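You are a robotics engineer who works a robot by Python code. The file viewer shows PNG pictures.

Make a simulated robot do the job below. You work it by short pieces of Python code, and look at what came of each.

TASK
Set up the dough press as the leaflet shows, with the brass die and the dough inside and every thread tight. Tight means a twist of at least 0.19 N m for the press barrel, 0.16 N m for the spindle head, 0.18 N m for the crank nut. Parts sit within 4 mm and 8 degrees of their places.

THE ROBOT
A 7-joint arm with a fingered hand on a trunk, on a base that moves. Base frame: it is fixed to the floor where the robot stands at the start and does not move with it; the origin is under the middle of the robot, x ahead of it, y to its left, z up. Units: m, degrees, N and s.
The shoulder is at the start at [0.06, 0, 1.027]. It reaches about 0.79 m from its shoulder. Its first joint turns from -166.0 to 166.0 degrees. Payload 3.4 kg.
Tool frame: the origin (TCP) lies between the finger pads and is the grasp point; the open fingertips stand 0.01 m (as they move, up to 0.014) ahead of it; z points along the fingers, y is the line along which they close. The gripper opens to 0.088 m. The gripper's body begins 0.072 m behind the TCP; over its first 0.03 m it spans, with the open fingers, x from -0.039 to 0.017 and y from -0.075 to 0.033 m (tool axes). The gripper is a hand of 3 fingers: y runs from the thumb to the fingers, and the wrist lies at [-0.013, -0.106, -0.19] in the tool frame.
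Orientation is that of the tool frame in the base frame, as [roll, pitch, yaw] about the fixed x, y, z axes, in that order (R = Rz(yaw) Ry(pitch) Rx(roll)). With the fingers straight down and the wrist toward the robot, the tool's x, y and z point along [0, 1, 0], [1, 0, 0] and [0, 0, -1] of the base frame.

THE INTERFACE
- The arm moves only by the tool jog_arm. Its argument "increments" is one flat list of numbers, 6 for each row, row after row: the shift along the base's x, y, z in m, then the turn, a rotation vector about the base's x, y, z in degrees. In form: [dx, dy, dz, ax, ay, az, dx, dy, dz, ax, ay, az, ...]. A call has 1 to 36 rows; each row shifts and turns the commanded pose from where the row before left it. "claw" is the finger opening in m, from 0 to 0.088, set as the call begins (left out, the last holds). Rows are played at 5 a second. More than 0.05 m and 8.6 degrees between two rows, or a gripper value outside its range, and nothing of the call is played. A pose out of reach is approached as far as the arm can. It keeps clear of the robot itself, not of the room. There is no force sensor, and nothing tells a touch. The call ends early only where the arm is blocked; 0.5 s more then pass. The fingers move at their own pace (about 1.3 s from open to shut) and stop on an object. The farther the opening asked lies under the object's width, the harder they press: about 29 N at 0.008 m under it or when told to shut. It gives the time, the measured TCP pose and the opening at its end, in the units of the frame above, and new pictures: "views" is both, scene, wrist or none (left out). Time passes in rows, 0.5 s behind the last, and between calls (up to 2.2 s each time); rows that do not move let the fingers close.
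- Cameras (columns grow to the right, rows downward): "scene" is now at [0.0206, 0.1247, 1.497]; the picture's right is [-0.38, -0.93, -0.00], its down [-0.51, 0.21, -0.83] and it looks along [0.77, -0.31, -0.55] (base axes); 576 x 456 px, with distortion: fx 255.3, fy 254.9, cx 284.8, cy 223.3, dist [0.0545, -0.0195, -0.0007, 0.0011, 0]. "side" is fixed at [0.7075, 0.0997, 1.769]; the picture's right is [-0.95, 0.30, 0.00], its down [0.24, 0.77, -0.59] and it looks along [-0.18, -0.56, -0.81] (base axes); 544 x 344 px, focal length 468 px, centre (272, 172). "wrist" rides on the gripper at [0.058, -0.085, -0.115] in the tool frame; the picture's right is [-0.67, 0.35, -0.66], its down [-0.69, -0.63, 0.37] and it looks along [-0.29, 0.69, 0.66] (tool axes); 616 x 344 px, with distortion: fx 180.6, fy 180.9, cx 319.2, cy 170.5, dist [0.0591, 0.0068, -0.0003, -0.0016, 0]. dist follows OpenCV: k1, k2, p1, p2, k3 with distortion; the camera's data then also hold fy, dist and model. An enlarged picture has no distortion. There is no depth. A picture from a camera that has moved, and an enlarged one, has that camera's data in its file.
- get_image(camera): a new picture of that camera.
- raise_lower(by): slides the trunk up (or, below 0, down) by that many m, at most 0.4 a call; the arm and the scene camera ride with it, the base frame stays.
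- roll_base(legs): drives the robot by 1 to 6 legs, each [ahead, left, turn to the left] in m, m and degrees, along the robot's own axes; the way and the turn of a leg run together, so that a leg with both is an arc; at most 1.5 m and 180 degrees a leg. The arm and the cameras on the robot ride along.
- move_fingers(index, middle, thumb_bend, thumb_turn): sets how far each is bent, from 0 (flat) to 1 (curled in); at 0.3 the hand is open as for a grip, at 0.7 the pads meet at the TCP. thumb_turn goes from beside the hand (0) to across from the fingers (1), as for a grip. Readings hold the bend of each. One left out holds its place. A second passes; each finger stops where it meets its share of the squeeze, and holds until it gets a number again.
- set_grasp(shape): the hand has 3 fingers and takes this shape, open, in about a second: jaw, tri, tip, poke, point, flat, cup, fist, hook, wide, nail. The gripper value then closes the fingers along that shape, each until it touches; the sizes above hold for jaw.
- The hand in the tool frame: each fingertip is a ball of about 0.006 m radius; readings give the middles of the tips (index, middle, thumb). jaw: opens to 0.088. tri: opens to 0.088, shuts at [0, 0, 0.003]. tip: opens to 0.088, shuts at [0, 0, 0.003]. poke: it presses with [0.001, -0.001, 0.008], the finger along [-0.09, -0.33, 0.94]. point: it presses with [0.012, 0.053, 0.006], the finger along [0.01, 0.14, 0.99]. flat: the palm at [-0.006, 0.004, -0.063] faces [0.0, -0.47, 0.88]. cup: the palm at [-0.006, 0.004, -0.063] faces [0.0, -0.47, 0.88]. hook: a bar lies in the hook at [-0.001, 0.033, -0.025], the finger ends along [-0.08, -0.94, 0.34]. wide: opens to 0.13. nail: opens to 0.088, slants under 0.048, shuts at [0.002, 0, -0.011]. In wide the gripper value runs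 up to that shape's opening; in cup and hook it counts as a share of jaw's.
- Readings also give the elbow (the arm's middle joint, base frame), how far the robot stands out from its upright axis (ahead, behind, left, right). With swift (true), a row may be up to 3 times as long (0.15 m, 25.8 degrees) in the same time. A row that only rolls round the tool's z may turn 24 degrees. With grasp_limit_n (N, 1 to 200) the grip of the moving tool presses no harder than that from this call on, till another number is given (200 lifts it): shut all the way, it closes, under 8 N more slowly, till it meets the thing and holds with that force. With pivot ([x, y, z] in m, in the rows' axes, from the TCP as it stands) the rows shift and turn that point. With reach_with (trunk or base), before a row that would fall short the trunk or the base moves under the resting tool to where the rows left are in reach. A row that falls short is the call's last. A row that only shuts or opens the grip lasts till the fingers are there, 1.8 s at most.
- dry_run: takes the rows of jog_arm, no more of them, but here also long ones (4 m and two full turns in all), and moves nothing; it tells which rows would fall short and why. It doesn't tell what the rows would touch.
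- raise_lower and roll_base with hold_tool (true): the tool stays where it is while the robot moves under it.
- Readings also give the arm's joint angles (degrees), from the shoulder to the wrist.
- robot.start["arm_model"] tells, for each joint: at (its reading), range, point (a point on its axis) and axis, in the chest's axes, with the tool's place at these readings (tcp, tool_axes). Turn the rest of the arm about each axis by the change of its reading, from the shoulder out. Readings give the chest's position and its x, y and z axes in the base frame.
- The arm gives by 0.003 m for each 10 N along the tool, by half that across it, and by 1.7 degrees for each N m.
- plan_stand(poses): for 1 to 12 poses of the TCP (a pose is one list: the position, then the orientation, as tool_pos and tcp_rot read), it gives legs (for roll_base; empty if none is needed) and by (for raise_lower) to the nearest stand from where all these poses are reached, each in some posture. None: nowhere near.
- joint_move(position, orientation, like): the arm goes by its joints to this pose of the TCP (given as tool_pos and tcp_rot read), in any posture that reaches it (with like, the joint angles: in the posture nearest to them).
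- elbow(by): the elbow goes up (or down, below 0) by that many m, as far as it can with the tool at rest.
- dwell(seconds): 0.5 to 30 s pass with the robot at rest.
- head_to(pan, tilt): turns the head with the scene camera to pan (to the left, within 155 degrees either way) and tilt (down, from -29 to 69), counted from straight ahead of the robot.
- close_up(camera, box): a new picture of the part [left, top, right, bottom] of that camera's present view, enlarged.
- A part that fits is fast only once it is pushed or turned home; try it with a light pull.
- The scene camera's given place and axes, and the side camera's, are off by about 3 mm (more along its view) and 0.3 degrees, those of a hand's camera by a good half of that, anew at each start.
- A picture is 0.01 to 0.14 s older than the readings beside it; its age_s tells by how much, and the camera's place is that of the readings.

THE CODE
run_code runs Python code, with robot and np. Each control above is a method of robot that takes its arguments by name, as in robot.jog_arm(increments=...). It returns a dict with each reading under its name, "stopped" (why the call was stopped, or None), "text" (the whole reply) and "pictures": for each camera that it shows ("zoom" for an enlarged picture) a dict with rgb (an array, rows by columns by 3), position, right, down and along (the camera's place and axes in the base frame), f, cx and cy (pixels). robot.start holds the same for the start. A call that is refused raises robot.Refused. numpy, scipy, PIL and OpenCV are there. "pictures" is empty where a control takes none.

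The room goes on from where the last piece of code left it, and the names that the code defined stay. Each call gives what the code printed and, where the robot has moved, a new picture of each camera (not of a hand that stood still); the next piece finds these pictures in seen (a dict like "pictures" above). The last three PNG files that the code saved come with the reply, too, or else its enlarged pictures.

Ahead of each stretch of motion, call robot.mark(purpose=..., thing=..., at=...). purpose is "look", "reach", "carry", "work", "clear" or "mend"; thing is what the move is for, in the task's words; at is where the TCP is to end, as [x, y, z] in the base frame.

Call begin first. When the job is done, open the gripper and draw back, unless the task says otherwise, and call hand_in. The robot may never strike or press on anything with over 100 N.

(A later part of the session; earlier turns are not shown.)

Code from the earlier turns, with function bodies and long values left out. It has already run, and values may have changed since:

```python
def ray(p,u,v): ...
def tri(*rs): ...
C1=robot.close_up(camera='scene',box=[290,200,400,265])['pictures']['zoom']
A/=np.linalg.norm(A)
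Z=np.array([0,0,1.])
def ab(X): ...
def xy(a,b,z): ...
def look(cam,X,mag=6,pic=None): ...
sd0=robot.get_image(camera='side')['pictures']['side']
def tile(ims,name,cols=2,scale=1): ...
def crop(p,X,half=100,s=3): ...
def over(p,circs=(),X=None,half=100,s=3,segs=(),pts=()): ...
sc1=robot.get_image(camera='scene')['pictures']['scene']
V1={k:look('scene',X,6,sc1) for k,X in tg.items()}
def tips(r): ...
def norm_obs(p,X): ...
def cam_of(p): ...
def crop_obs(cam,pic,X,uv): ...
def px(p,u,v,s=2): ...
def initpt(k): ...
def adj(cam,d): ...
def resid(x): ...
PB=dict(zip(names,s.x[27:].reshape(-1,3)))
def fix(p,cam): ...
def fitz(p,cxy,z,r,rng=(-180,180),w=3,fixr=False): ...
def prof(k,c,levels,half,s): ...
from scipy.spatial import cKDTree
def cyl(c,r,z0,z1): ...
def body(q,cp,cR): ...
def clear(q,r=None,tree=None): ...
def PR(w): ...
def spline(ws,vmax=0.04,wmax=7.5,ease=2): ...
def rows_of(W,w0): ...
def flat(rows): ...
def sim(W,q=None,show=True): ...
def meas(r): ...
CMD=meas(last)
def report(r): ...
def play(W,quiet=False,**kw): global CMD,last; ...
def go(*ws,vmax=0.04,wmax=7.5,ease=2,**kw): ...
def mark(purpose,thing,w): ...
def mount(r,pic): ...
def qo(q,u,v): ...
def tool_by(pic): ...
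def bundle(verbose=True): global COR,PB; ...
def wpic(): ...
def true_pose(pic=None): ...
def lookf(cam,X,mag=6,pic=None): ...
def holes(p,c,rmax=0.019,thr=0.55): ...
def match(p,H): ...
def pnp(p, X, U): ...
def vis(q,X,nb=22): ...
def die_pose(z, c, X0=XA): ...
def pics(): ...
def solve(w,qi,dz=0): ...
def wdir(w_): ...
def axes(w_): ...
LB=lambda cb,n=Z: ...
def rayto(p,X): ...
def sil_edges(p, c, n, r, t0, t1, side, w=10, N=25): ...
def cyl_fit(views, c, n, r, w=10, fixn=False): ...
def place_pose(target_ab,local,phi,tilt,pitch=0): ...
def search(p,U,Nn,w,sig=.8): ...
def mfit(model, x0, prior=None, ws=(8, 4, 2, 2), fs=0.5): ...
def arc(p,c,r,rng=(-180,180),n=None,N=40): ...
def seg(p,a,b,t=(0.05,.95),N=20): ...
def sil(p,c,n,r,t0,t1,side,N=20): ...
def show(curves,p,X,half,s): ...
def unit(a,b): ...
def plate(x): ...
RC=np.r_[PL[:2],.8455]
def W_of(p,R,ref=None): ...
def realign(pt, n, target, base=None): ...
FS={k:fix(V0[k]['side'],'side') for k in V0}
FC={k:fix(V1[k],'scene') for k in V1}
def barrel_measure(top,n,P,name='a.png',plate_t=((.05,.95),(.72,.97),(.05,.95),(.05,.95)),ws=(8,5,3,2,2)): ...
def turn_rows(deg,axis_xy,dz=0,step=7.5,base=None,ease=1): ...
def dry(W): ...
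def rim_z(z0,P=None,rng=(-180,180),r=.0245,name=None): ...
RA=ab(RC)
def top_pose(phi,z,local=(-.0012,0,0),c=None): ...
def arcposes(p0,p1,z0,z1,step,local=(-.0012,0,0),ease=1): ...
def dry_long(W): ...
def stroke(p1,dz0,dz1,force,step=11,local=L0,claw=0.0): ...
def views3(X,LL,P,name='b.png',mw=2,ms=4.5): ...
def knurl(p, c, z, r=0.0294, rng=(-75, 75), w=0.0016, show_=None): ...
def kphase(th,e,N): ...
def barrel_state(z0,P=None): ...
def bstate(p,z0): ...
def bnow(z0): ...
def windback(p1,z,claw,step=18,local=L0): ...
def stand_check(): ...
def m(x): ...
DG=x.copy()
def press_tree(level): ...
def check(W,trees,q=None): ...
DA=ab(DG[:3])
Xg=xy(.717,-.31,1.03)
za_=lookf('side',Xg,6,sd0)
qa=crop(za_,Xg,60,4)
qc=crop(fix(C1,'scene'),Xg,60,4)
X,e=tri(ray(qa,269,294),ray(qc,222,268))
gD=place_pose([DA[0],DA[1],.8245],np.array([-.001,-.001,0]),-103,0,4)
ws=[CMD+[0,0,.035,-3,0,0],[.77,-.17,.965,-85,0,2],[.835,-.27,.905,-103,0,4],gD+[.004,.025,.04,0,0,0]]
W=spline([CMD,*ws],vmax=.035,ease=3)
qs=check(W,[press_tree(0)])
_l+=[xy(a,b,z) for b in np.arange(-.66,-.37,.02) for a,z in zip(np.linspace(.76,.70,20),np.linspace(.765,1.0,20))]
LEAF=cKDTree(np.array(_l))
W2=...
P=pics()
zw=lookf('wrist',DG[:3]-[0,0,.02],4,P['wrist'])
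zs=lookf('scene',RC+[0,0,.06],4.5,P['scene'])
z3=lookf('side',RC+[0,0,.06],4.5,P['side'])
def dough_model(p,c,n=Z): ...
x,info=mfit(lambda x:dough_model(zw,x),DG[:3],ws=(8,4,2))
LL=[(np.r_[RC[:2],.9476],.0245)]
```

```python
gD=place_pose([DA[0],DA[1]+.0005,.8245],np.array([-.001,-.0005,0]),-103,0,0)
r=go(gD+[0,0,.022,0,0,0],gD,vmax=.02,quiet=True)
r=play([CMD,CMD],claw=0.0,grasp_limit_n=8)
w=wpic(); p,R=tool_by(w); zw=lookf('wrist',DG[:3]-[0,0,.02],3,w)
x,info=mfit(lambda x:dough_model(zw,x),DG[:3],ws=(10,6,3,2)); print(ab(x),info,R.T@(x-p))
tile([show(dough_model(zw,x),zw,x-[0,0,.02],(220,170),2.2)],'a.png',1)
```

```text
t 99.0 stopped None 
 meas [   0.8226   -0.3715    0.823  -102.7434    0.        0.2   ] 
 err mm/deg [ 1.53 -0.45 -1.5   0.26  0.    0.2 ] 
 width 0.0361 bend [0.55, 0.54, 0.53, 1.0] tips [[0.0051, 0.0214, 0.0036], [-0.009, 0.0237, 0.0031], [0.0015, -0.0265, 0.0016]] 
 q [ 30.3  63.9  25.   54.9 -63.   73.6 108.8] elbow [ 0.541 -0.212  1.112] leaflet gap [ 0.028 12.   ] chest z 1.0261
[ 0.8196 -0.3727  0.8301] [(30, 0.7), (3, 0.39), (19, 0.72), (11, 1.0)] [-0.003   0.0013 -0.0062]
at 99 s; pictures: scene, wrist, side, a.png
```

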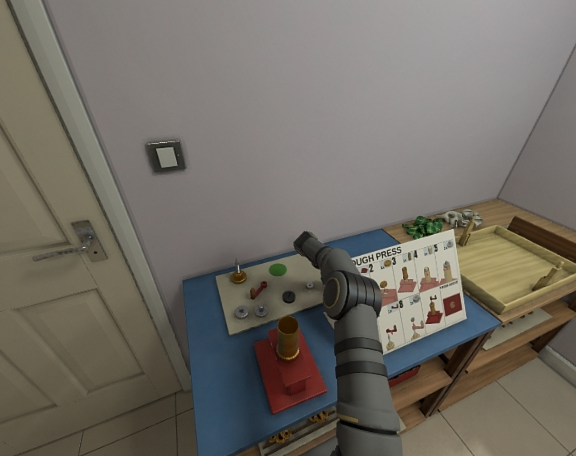

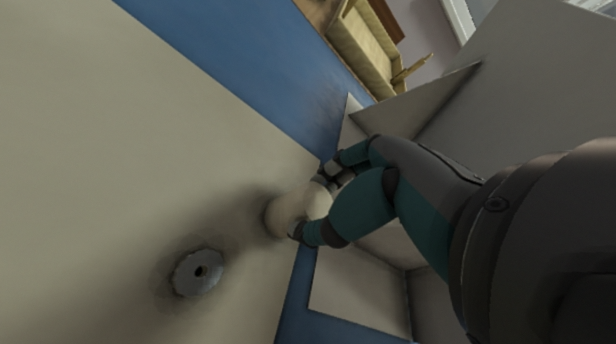

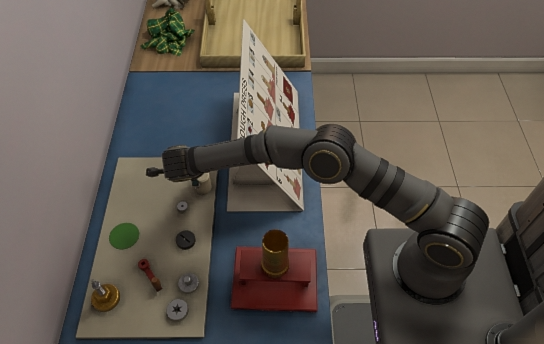

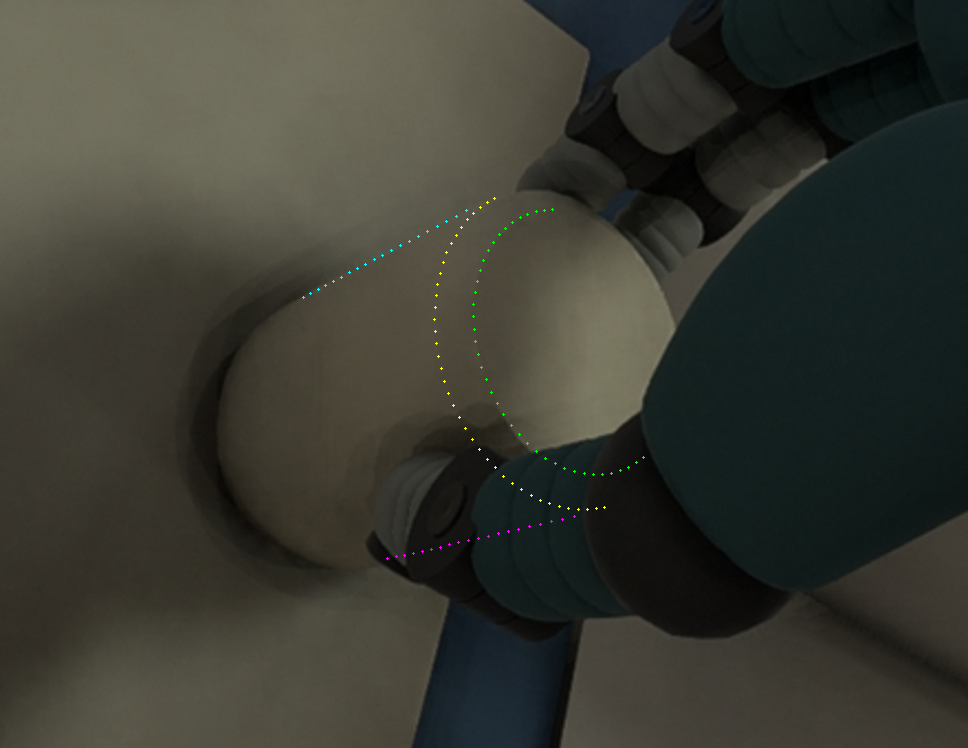

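```python
DL=np.array([-.0015,-.001,0])
hD=place_pose([RA[0],RA[1],1.014],DL,-15,0,0)
ws=[CMD+[.001,.004,.025,0,0,0],[.828,-.28,.905,-95,0,0],[.785,-.175,1.00,-60,0,0],[.70,-.135,1.03,-30,0,0],hD]
W=spline([CMD,*ws],vmax=.03,ease=3); qs=check(W,[press_tree(0)]); print(vis(qs[-1],np.r_[RC[:2],.955]))
print([(round(np.hypot(w[0]-RA[0],w[1]-RA[1]),3),round(w[2]-.055-.9476,3)) for w in W[-9:]])
mark('carry','dough',hD-[0,0,.055,0,0,0])
r=play(W)
P=pics(); p,R=tool_by(P['wrist']); cg=p+R@np.array([-.002,-.001,-.0062])
LL=[(np.r_[RC[:2],.9476],.0245),(cg-Z*.003,.0202),(cg-Z*.055,.0206)]
zw,zs,z3=views3(cg-Z*.04,LL,P,mw=2.5,ms=5)
```

```text
19 q end [ 27. -30.  19. 137.   8.  35.   2.] leaflet (0.033, 13, 0) obst (0.131, 11, 0) every row is in reach
[(0.003, 13), (0.042, 23)]
[(np.float64(0.158), np.float64(-0.006)), (np.float64(0.141), np.float64(0.005)), (np.float64(0.119), np.float64(0.015)), (np.float64(0.095), np.float64(0.023)), (np.float64(0.07), np.float64(0.027)), (np.float64(0.043), np.float64(0.025)), (np.float64(0.022), np.float64(0.019)), (np.float64(0.008), np.float64(0.014)), (np.float64(0.002), np.float64(0.011))]
t 104.0 stopped None 
 meas [  0.6403  -0.1273   1.0129 -15.1434   0.1      0.3   ] 
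 err mm/deg [ 0.08 -0.7  -1.1  -0.14  0.1   0.3 ] 
 width 0.0349 bend [0.55, 0.54, 0.55, 1.0] tips [[0.0051, 0.0214, 0.0036], [-0.009, 0.0237, 0.0031], [0.0004, -0.026, 0.0031]] 
 q [ 25.9 -28.7  17.6 136.5   6.7  34.5   3.5] elbow [ 0.239 -0.05   1.27 ] leaflet gap [ 0.153 25.   ] chest z 1.0267
at 104 s; pictures: scene, wrist, side, b.png
```

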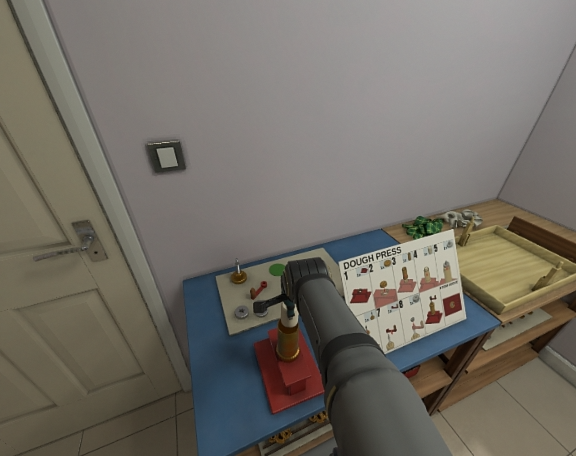

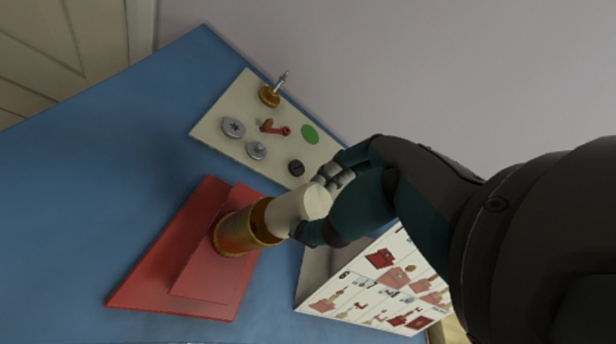

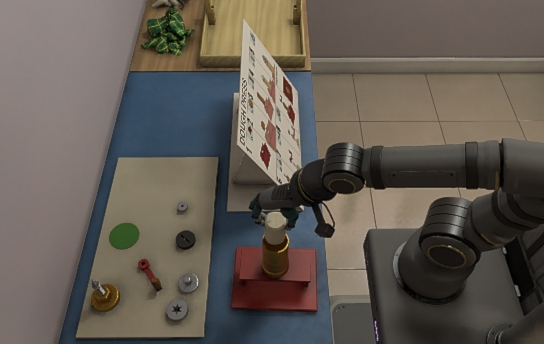

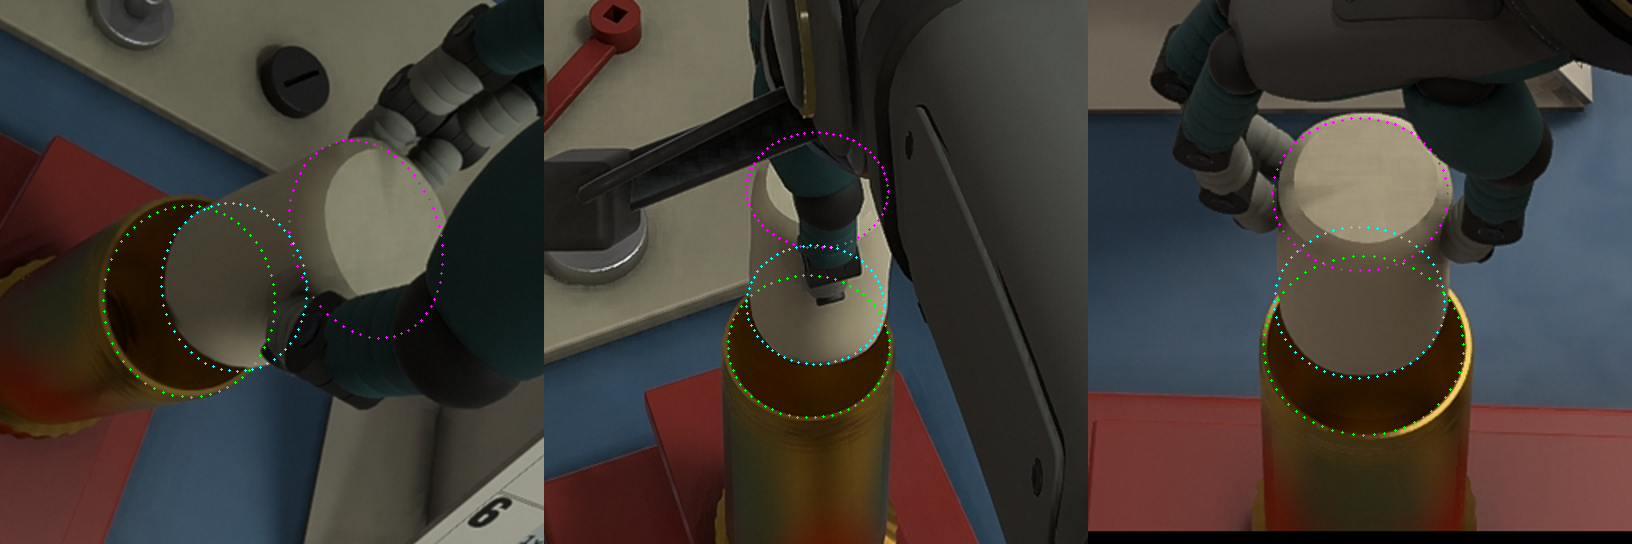

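```python
def m(x):
    c=x[:3]; n=unit(x[3]*10,x[4]*10)
    return [arc(z3,c,DG[3],(-100,100),n),sil(z3,c,n,DG[4],-.045,-.025,-1),sil(z3,c,n,DG[4],-.045,-.025,1),arc(z3,c-n*.055,.0203,(-70,70),n),sil(zs,c,n,DG[4],-.045,-.015,-1),sil(zs,c,n,DG[4],-.045,-.015,1)]
x,info=mfit(m,[*cg,0,0],ws=(6,3,2)); n=unit(x[3]*10,x[4]*10); print(ab(x[:3]),ab(n),ab(x[:3]-n*.055),info)
mr=lambda y:[arc(z3,y,.0245,(-90,90)),arc(zs,y,.0245,(-90,90))]
y,info=mfit(mr,np.r_[RC[:2],.9476],ws=(4,2,2)); print('rim',ab(y),info); RIM=y.copy()
tile([show(m(x)+mr(y),z,cg-Z*.04,(130,150),2.5) for z in (z3,zs)],'a.png')
```

```text
[ 0.6386 -0.1321  1.0198] [-0.0109 -0.0332  0.9994] [ 0.6392 -0.1302  0.9649] [(39, 0.24), (18, 1.97), (20, 0.23), (40, 0.26), (14, 0.25), (20, 0.22)]
rim [ 0.6382 -0.1273  0.9493] [(35, 0.28), (38, 0.03)]
at 104 s; pictures: a.png
```

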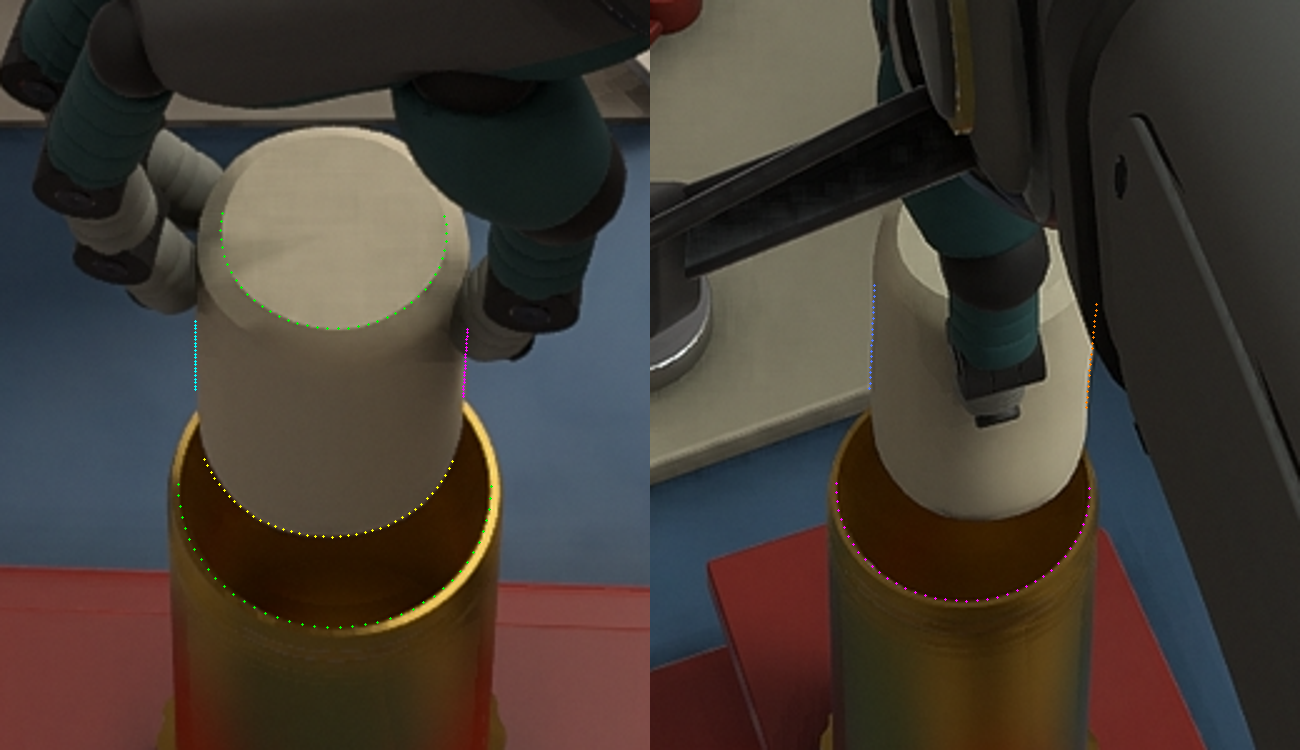

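```python
w1=CMD+[-.0008,.003,-.008,0,0,0]; w2=w1.copy(); w2[2]=.9605
r=go(w1,w2,vmax=.010,ease=2)
P=pics(); p,R=tool_by(P['wrist']); cg=p+R@np.array([-.002,-.001,-.0062]); print(true_pose(P['wrist']))
zw,zs,z3=views3(np.r_[RC[:2],.95],[(RIM,.0245),(cg-Z*.003,.0202)],P,mw=3,ms=6)
```

```text
t 106.0 stopped None 
 meas [  0.6406  -0.1234   0.9591 -14.6434   0.       0.    ] 
 err mm/deg [ 1.23  0.18 -1.4   0.36  0.    0.  ] 
 width 0.0337 bend [0.55, 0.55, 0.53, 1.0] tips [[0.0051, 0.0214, 0.0036], [-0.009, 0.0237, 0.0031], [0.0005, -0.0253, 0.0029]] 
 q [ 26.4 -24.3  20.7 143.6   5.9  22.8   5.5] elbow [ 0.255 -0.055  1.281] leaflet gap [ 0.154 25.   ] chest z 1.0267
[  0.6413  -0.1246   0.9601 -14.6998   0.1015  -0.0832]
at 106 s; pictures: scene, wrist, side, b.png
```

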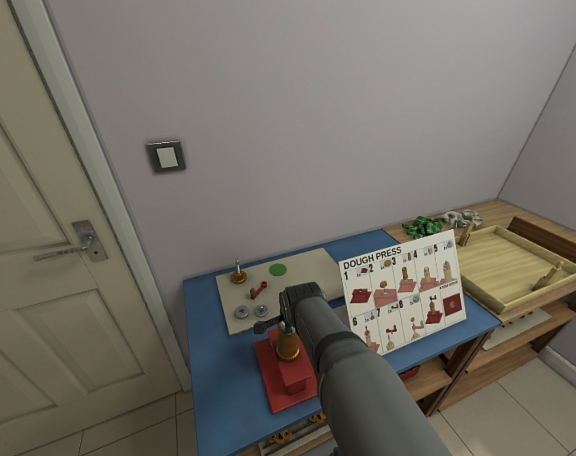

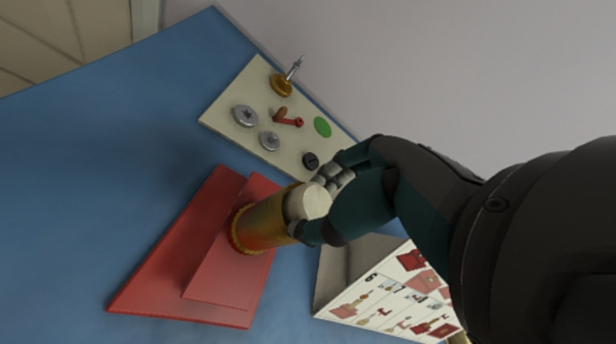

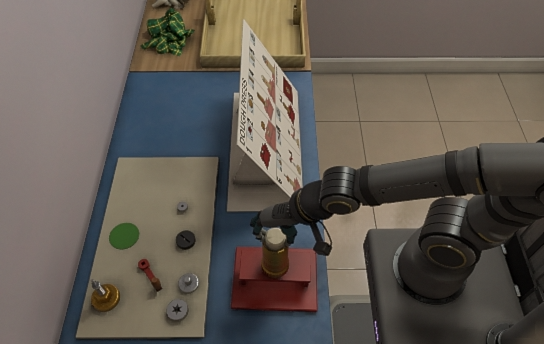

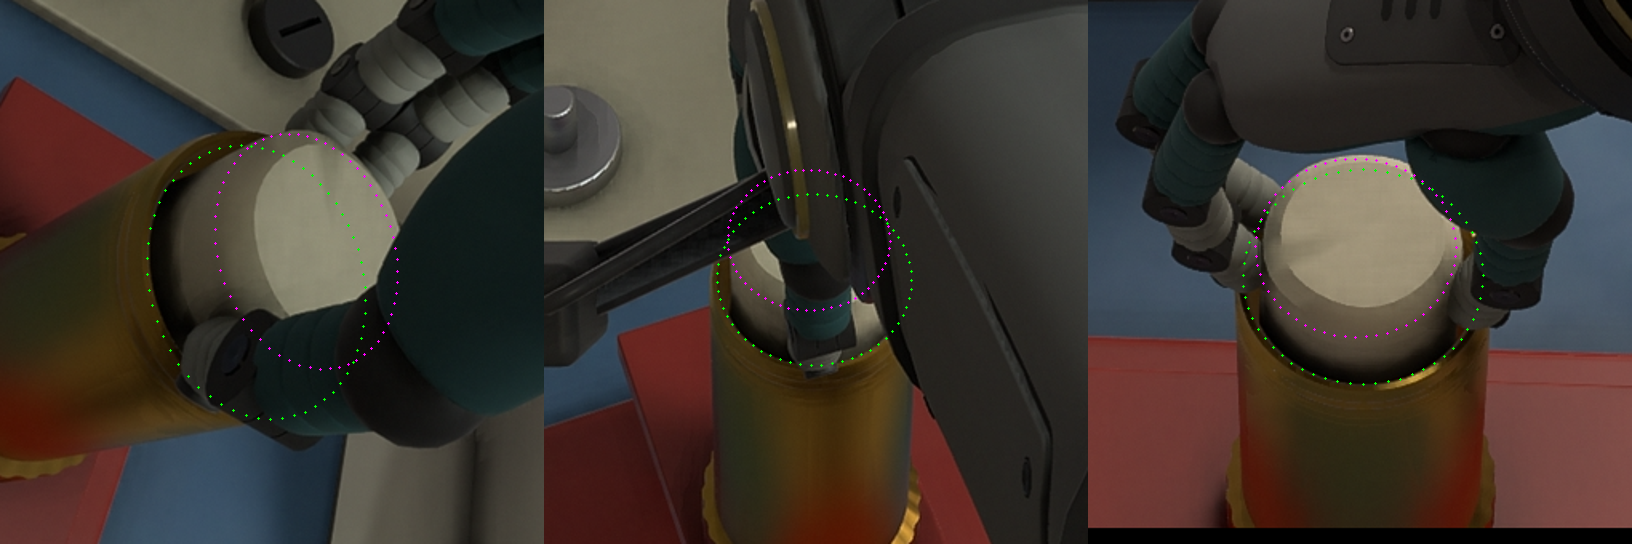

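```python
mark('clear','dough',CMD)
r=play([CMD,CMD],claw=0.048)
def pist_model(p,c,n=Z,x=None):
    x=PS if x is None else x
    return [arc(p,c,x[3],(-180,180),n),arc(p,c-n*x[4],x[5],(-180,180),n),arc(p,c-n*x[6],x[7],(-75,75),n),arc(p,c-n*x[4],x[8],(-70,70),n)]
def m(x): return pist_model(FS['piston'],x[:3],Z,x)+pist_model(FC['piston'],x[:3],Z,x)
x,info=mfit(m,[*xy(.833,-.113,.8),.0062,.020,.0222,.0295,.0225,.007],ws=(7,4,2,2)); PS=x.copy(); print(ab(x[:3]),x[3:],info)
tile([show(m(x),p,x[:3]-[0,0,.015],(85,85),4) for p in (FS['piston'],FC['piston'])],'a.png')
P=pics(); zw,zs,z3=views3(np.r_[RC[:2],.94],[(RIM,.0245),(np.r_[RIM[:2],.9155],.0166)],P,mw=3,ms=6)
```

```text
t 107.4 stopped None 
 meas [  0.6406  -0.1234   0.9593 -14.6434   0.       0.    ] 
 err mm/deg [ 1.23  0.18 -1.2   0.36  0.    0.  ] 
 width 0.0484 bend [0.48, 0.48, 0.48, 1.0] tips [[0.0052, 0.0299, 0.0029], [-0.0097, 0.0295, 0.0029], [0.0002, -0.0305, 0.0026]] 
 q [ 26.4 -24.3  20.7 143.6   5.9  22.9   5.5] elbow [ 0.255 -0.055  1.281] leaflet gap [ 0.154 25.   ] chest z 1.0267
[ 0.8325 -0.113   0.7987] [0.0067 0.019  0.0222 0.0279 0.0226 0.0074] [(26, 0.27), (35, 0.26), (33, 0.19), (34, 0.01), (37, 0.25), (38, 0.24), (31, 0.3), (34, 0.26)]
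at 107 s; pictures: scene, wrist, side, a.png, b.png
```

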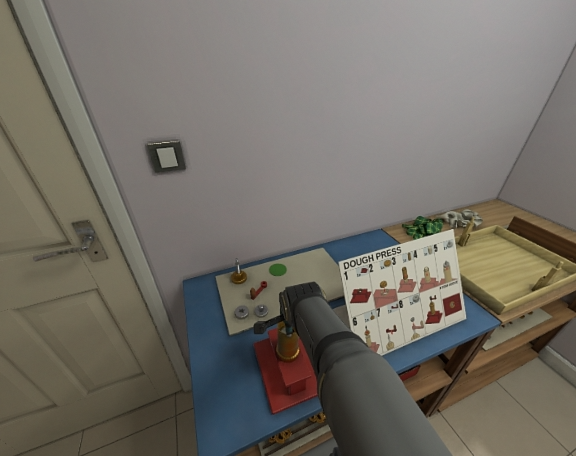

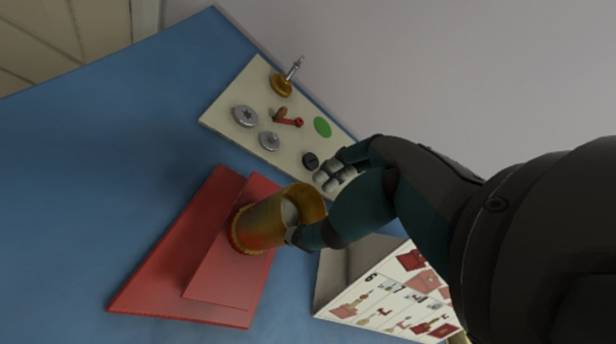

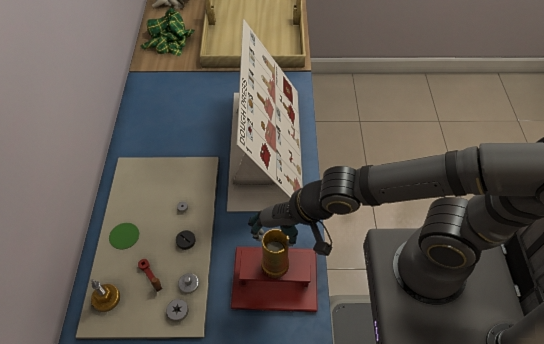

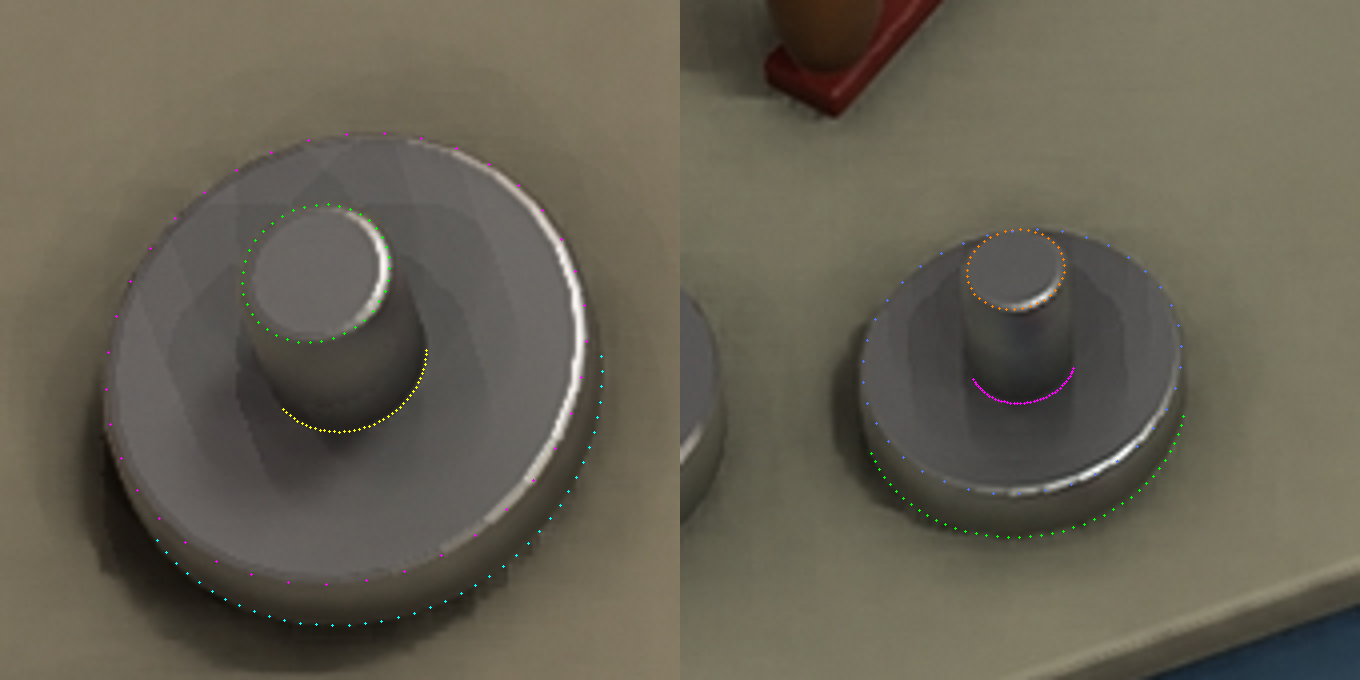

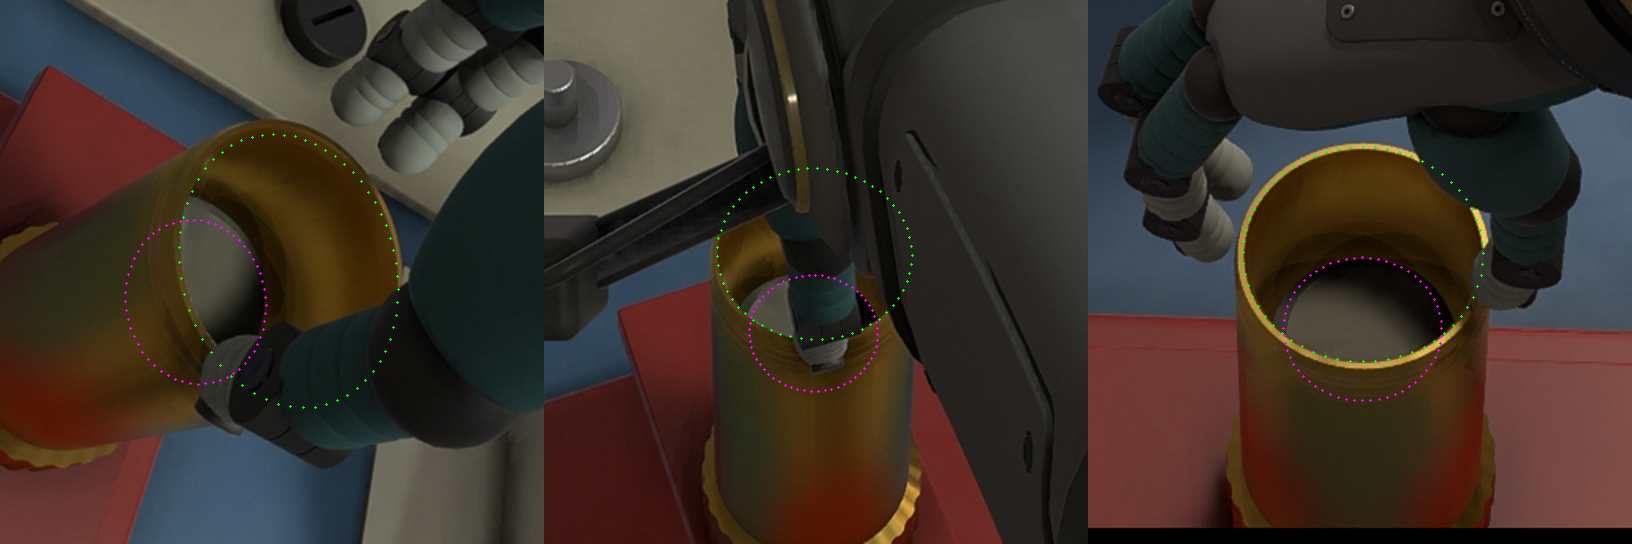

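```python
PA=ab(PS[:3]); gP=place_pose([PA[0]-.0005,PA[1],.7955],np.array([-.0015,0,0]),-45,0,0)
ws=[CMD+[.004,0,.022,0,0,0],[.74,-.118,.975,-30,0,0],[.82,-.113,.90,-45,0,0],gP+[0,0,.035,0,0,0],gP]
W=spline([CMD,*ws],vmax=.03,ease=3); qs=check(W,[press_tree(0)])
print([(round(np.hypot(w[0]-RA[0],w[1]-RA[1]),3),round(w[2]-.01-.9476,3)) for w in W[:10]])
mark('reach','piston',gP)
r=play(W,claw=0.036)
w=wpic(); p,R=tool_by(w); zw=lookf('wrist',PS[:3]-[0,0,.012],3.5,w)
x,info=mfit(lambda x:pist_model(zw,x),PS[:3],ws=(14,8,4,2)); print(ab(x),info,R.T@(x-p))
tile([show(pist_model(zw,x),zw,x-[0,0,.012],(220,170),2.2)],'a.png',1)
```

```text
15 q end [ 24.  51.  40.  96. -90.  52. 111.] leaflet (0.151, 25, 2) obst (0.062, 15, 14) every row is in reach
[(np.float64(0.004), np.float64(0.01)), (np.float64(0.005), np.float64(0.024)), (np.float64(0.025), np.float64(0.024)), (np.float64(0.053), np.float64(0.022)), (np.float64(0.081), np.float64(0.02)), (np.float64(0.109), np.float64(0.016)), (np.float64(0.134), np.float64(0.002)), (np.float64(0.155), np.float64(-0.016)), (np.float64(0.172), np.float64(-0.039)), (np.float64(0.184), np.float64(-0.064))]
t 111.3 stopped None 
 meas [  0.8344  -0.1116   0.7939 -44.8434   0.1      0.1   ] 
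 err mm/deg [ 1.34  0.29 -1.6   0.16  0.1   0.1 ] 
 width 0.0359 bend [0.54, 0.54, 0.53, 1.0] tips [[0.0054, 0.0237, 0.0034], [-0.0094, 0.0237, 0.0029], [0.0007, -0.0249, 0.0018]] 
 q [ 21.8  49.9  37.1  95.6 -87.7  50.6 110.4] elbow [ 0.528 -0.159  1.174] leaflet gap [0.176 7.   ] chest z 1.0252
[ 0.8342 -0.1122  0.7994] [(36, 0.36), (22, 0.87), (29, 0.19), (16, 0.04)] [-0.0011 -0.0009 -0.0046]
at 111 s; pictures: scene, wrist, side, a.png
```

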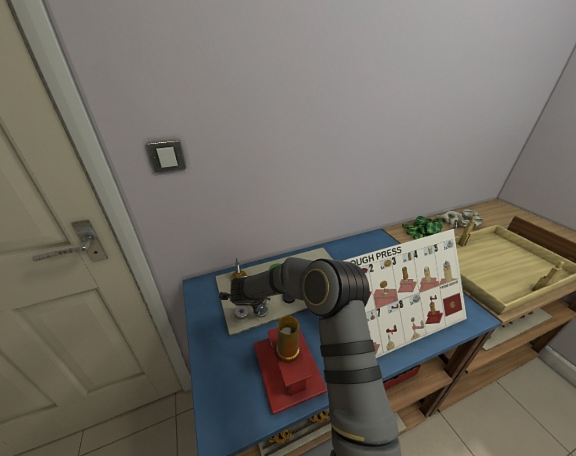

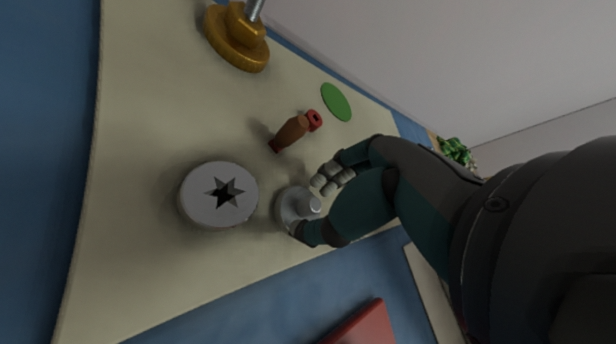

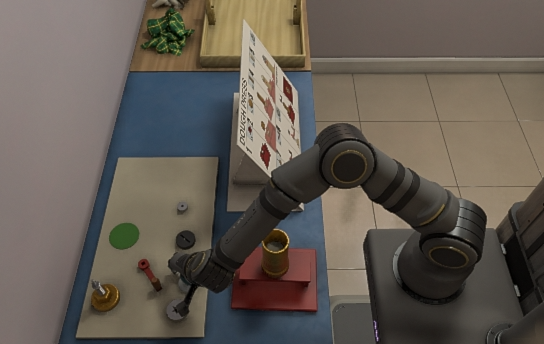

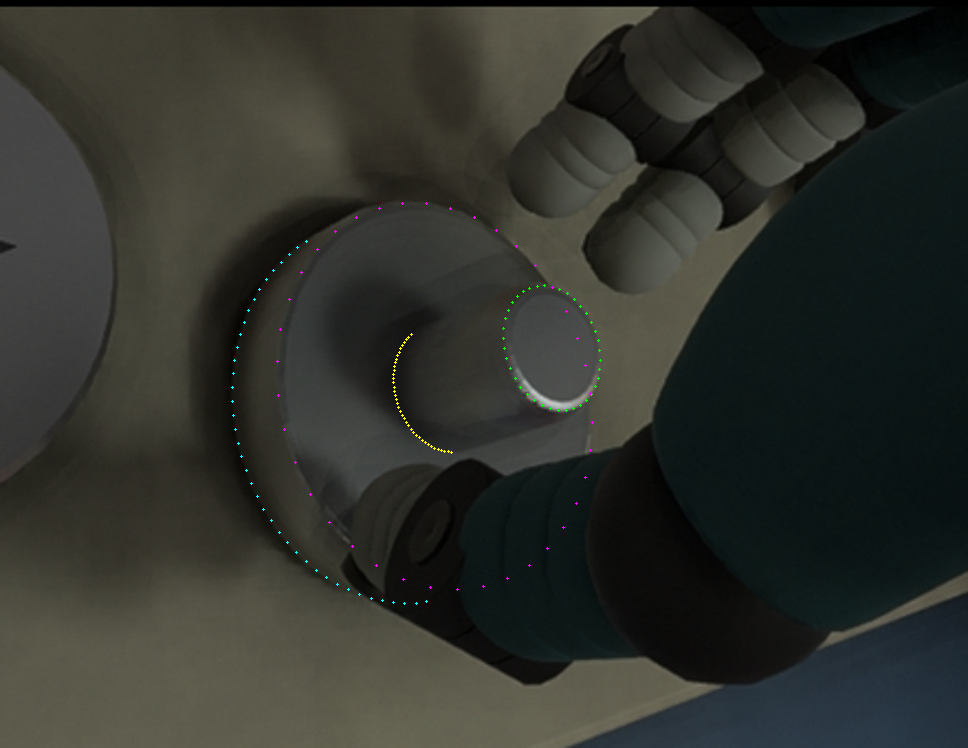

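```python
WK={'crank':look('wrist',xy(.92,-.13,.79),3.5,w),'head':look('wrist',xy(1.011,-.078,.79),3,w),'star':look('wrist',PB['star'],3,w),'full':w}
r=play([CMD,CMD],claw=0.0,grasp_limit_n=10)
hP=place_pose([RA[0]-.001,RA[1]+.001,.984],np.array([-.0015,-.0005,0]),-15,0,0)
ws=[CMD+[-.002,0,.04,0,0,0],[.80,-.115,.93,-40,0,0],[.73,-.12,.993,-25,0,0],[.67,-.125,.997,-17,0,0],hP]
W=spline([CMD,*ws],vmax=.03,ease=3); qs=check(W,[press_tree(0)])
print([(round(np.hypot(w[0]-RA[0],w[1]-RA[1]),3),round(w[2]-.025-.9476,3)) for w in W[-9:]])
if r['width']>.005:
    mark('carry','piston',hP-[0,0,.026,0,0,0]); r=play(W)
    P=pics(); p,R=tool_by(P['wrist']); cg=p+R@np.array([-.0015,-.0005,-.0046])
    zw=lookf('wrist',cg-Z*.02,3,P['wrist']); zs=lookf('scene',cg-Z*.02,6,P['scene']); z3=lookf('side',cg-Z*.02,6,P['side'])
    mw=lambda x:pist_model(zw,x[:3],unit(x[3]*10,x[4]*10))
    x,info=mfit(mw,[*cg,0,0],ws=(12,6,3,2)); n=unit(x[3]*10,x[4]*10); print(ab(x[:3]),ab(n),info)
    tile([show(pist_model(z,x[:3],n)+[arc(z,RIM,.0245)],z,cg-Z*.02,(130,130),2) for z in (zw,zs,z3)],'a.png',3)
```

```text
t 113.4 stopped None 
 meas [  0.8343  -0.1115   0.794  -44.8434   0.1      0.1   ] 
 err mm/deg [ 1.19  0.45 -1.5   0.16  0.1   0.1 ] 
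 width 0.0063 bend [0.68, 0.7, 0.63, 1.0] tips [[0.0057, 0.0067, 0.0046], [-0.0093, 0.0054, 0.0033], [-0.0005, -0.0143, 0.0031]] 
 q [ 21.8  49.9  37.1  95.7 -87.7  50.6 110.5] elbow [ 0.528 -0.159  1.174] leaflet gap [0.176 7.   ] chest z 1.0252
15 q end [ 34. -30.  25. 141.  16.  30.  -4.] leaflet (0.149, 25, 11) obst (0.067, 15, 0) every row is in reach
[(np.float64(0.155), np.float64(-0.032)), (np.float64(0.139), np.float64(-0.011)), (np.float64(0.118), np.float64(0.008)), (np.float64(0.094), np.float64(0.02)), (np.float64(0.066), np.float64(0.023)), (np.float64(0.038), np.float64(0.024)), (np.float64(0.018), np.float64(0.021)), (np.float64(0.006), np.float64(0.015)), (np.float64(0.002), np.float64(0.011))]
t 116.9 stopped None 
 meas [  0.6394  -0.1253   0.983  -14.9434   0.       0.1   ] 
 err mm/deg [ 0.71  0.21 -1.    0.06  0.    0.1 ] 
 width 0.0043 bend [0.69, 0.69, 0.65, 1.0] tips [[0.0061, 0.0056, 0.004], [-0.0093, 0.0069, 0.0027], [0.0005, -0.0127, 0.0034]] 
 q [ 34.6 -28.7  25.9 140.8  15.7  29.1  -3.5] elbow [ 0.247 -0.035  1.271] leaflet gap [ 0.152 25.   ] chest z 1.0262
[ 0.6395 -0.129   0.9882] [ 0.0243 -0.0355  0.9991] [(25, 0.34), (27, 0.66), (39, 0.22), (25, 0.26)]
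at 117 s; pictures: scene, wrist, side, a.png
```

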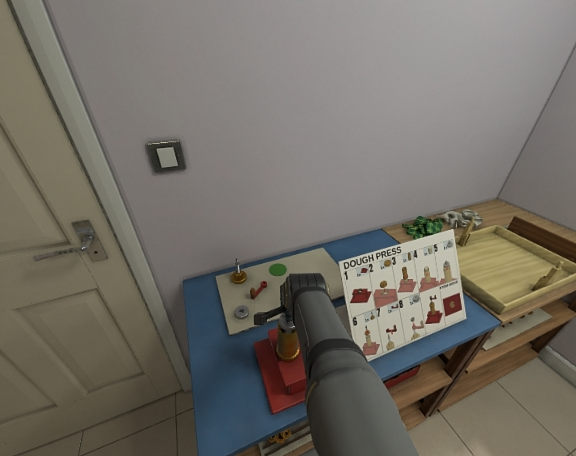

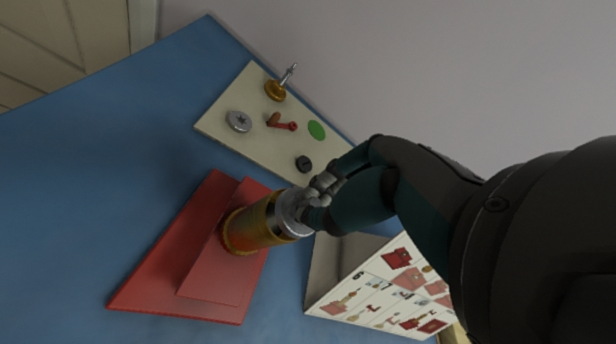

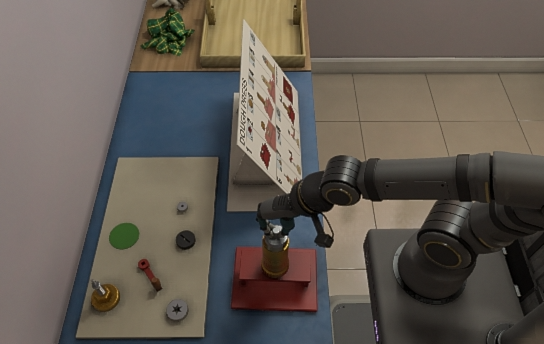

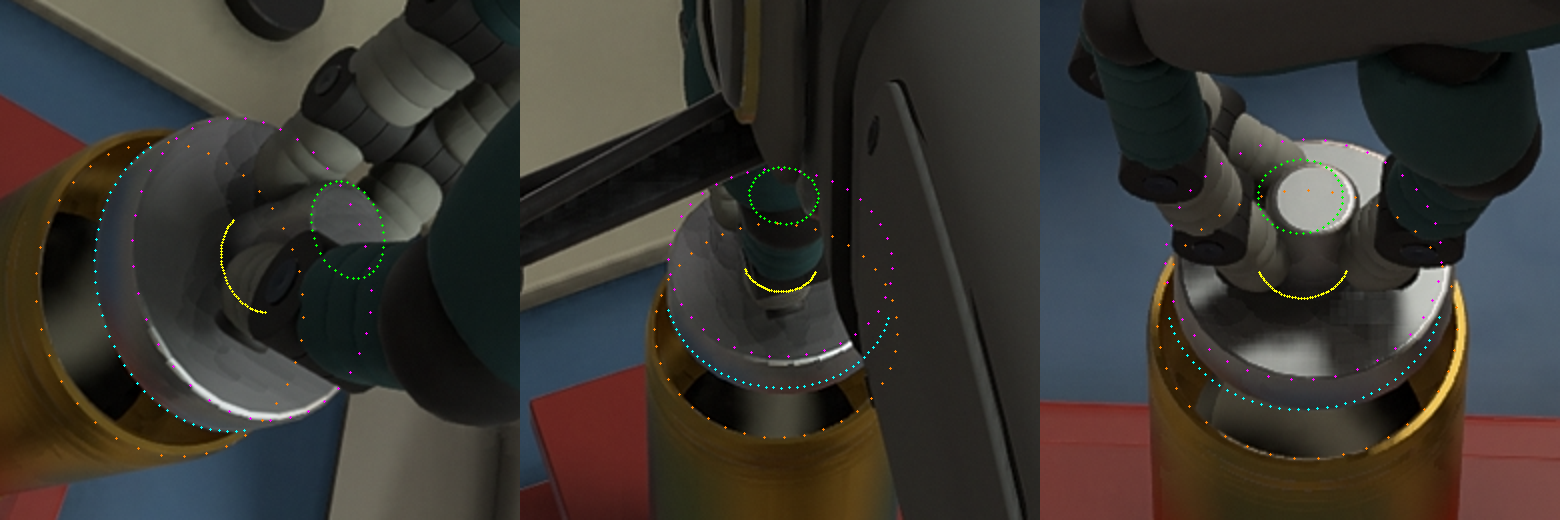

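```python
def m(x):
    c=x[:3]; n=unit(x[3]*10,x[4]*10); d=x[5:8]
    return [arc(z3,c,PS[3],(-180,180),n),arc(z3,c-n*PS[4],PS[5],(-90,90),n),arc(z3,c-n*PS[6],PS[7],(-75,75),n),arc(zs,c-n*PS[4],PS[5],(-110,45),n),arc(zs,c-n*PS[6],PS[7],(-75,40),n),
            arc(zw,c+d,PS[3],(-180,180),n),arc(zw,c+d-n*PS[4],PS[5],(-120,90),n),arc(zw,c+d-n*PS[6],PS[7],(-75,75),n),arc(zw,RIM+d,.0245,(-90,90))]
x2,info=mfit(m,[*(x[:3]-A*.0015),x[3],x[4],*(A*.0015)],prior=lambda x:x[5:8]/.001*.3,ws=(6,4,2,2)); n=unit(x2[3]*10,x2[4]*10); pb=x2[:3]-n*PS[6]; print(ab(x2[:3]),ab(n),'bottom',ab(pb),ab(x2[5:8]),info)
y,info=mfit(lambda y:[arc(z3,y,.0245,(-90,90)),arc(zs,y,.0245,(-90,40))],RIM,ws=(4,2,2)); print('rim',ab(y),info)
tile([show(m(x2),z,cg-Z*.02,(130,130),2) for z in (zw,zs,z3)],'a.png',3)
```

```text
[ 0.6377 -0.1288  0.9888] [ 0.019  -0.0399  0.999 ] bottom [ 0.6371 -0.1276  0.9609] [ 0.0017 -0.0003 -0.0005] [(26, 0.99), (34, 0.88), (39, 0.23), (32, 0.65), (40, 0.02), (27, 0.53), (31, 0.3), (39, 0.05), (39, 0.28)]
rim [ 0.6381 -0.1272  0.9495] [(34, 0.48), (38, 0.26)]
at 117 s; pictures: a.png
```

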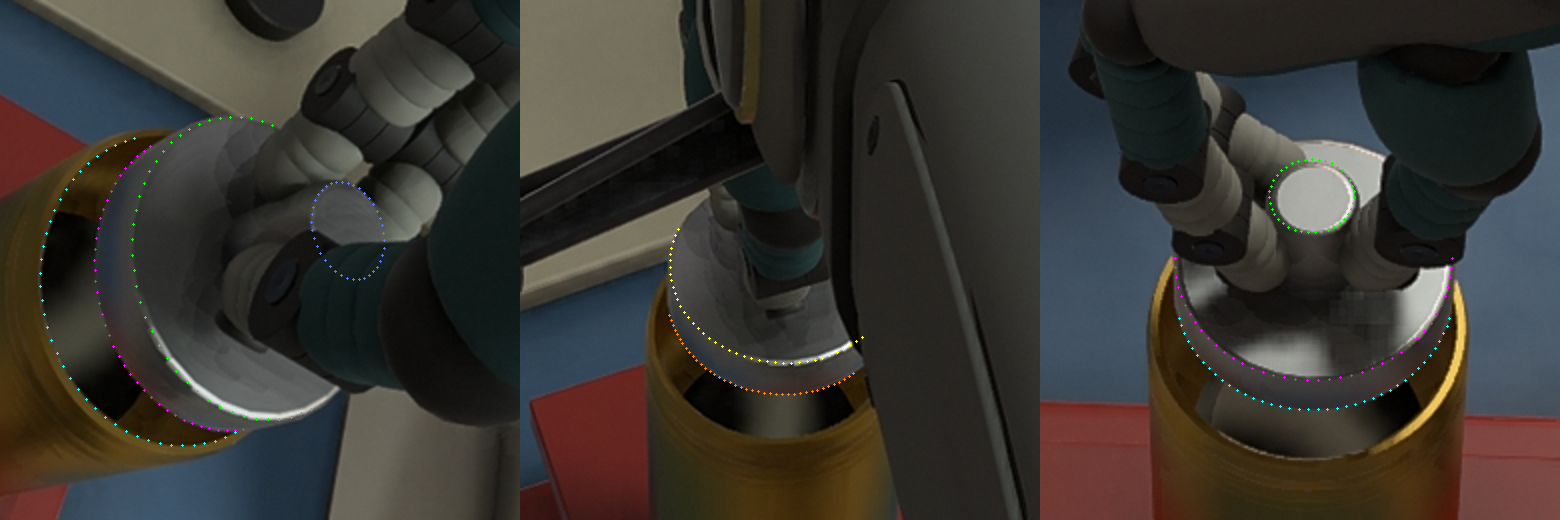

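```python
w1=realign(pb,n,np.r_[xy(.6381,-.1273,0)[:2],.954]); w2=w1-[0,0,.0225,0,0,0]; print(CMD,w1,w2)
r=go(w1,w2,vmax=.005,wmax=2,ease=1)
P=pics(); zw,zs,z3=views3(np.r_[RC[:2],.95],[(RIM,.0245)],P,mw=3,ms=6)
```

```text
[  0.6387  -0.1255   0.984  -15.       0.       0.    ] [  0.6392  -0.1242   0.977  -15.0276  -1.9268  -1.6433] [  0.6392  -0.1242   0.9545 -15.0276  -1.9268  -1.6433]
t 118.9 stopped None 
 meas [  0.6406  -0.1234   0.9525 -15.0434  -2.      -1.6   ] 
 err mm/deg [ 1.39  0.79 -2.04 -0.02 -0.07  0.04] 
 width 0.0042 bend [0.69, 0.69, 0.65, 1.0] tips [[0.0061, 0.0056, 0.004], [-0.0091, 0.0074, 0.0043], [0.0005, -0.0127, 0.0034]] 
 q [ 36.7 -27.1  31.5 145.4  13.8  20.6  -0.1] elbow [ 0.257 -0.028  1.271] leaflet gap [ 0.153 25.   ] chest z 1.0262
at 119 s; pictures: scene, wrist, side, b.png
```

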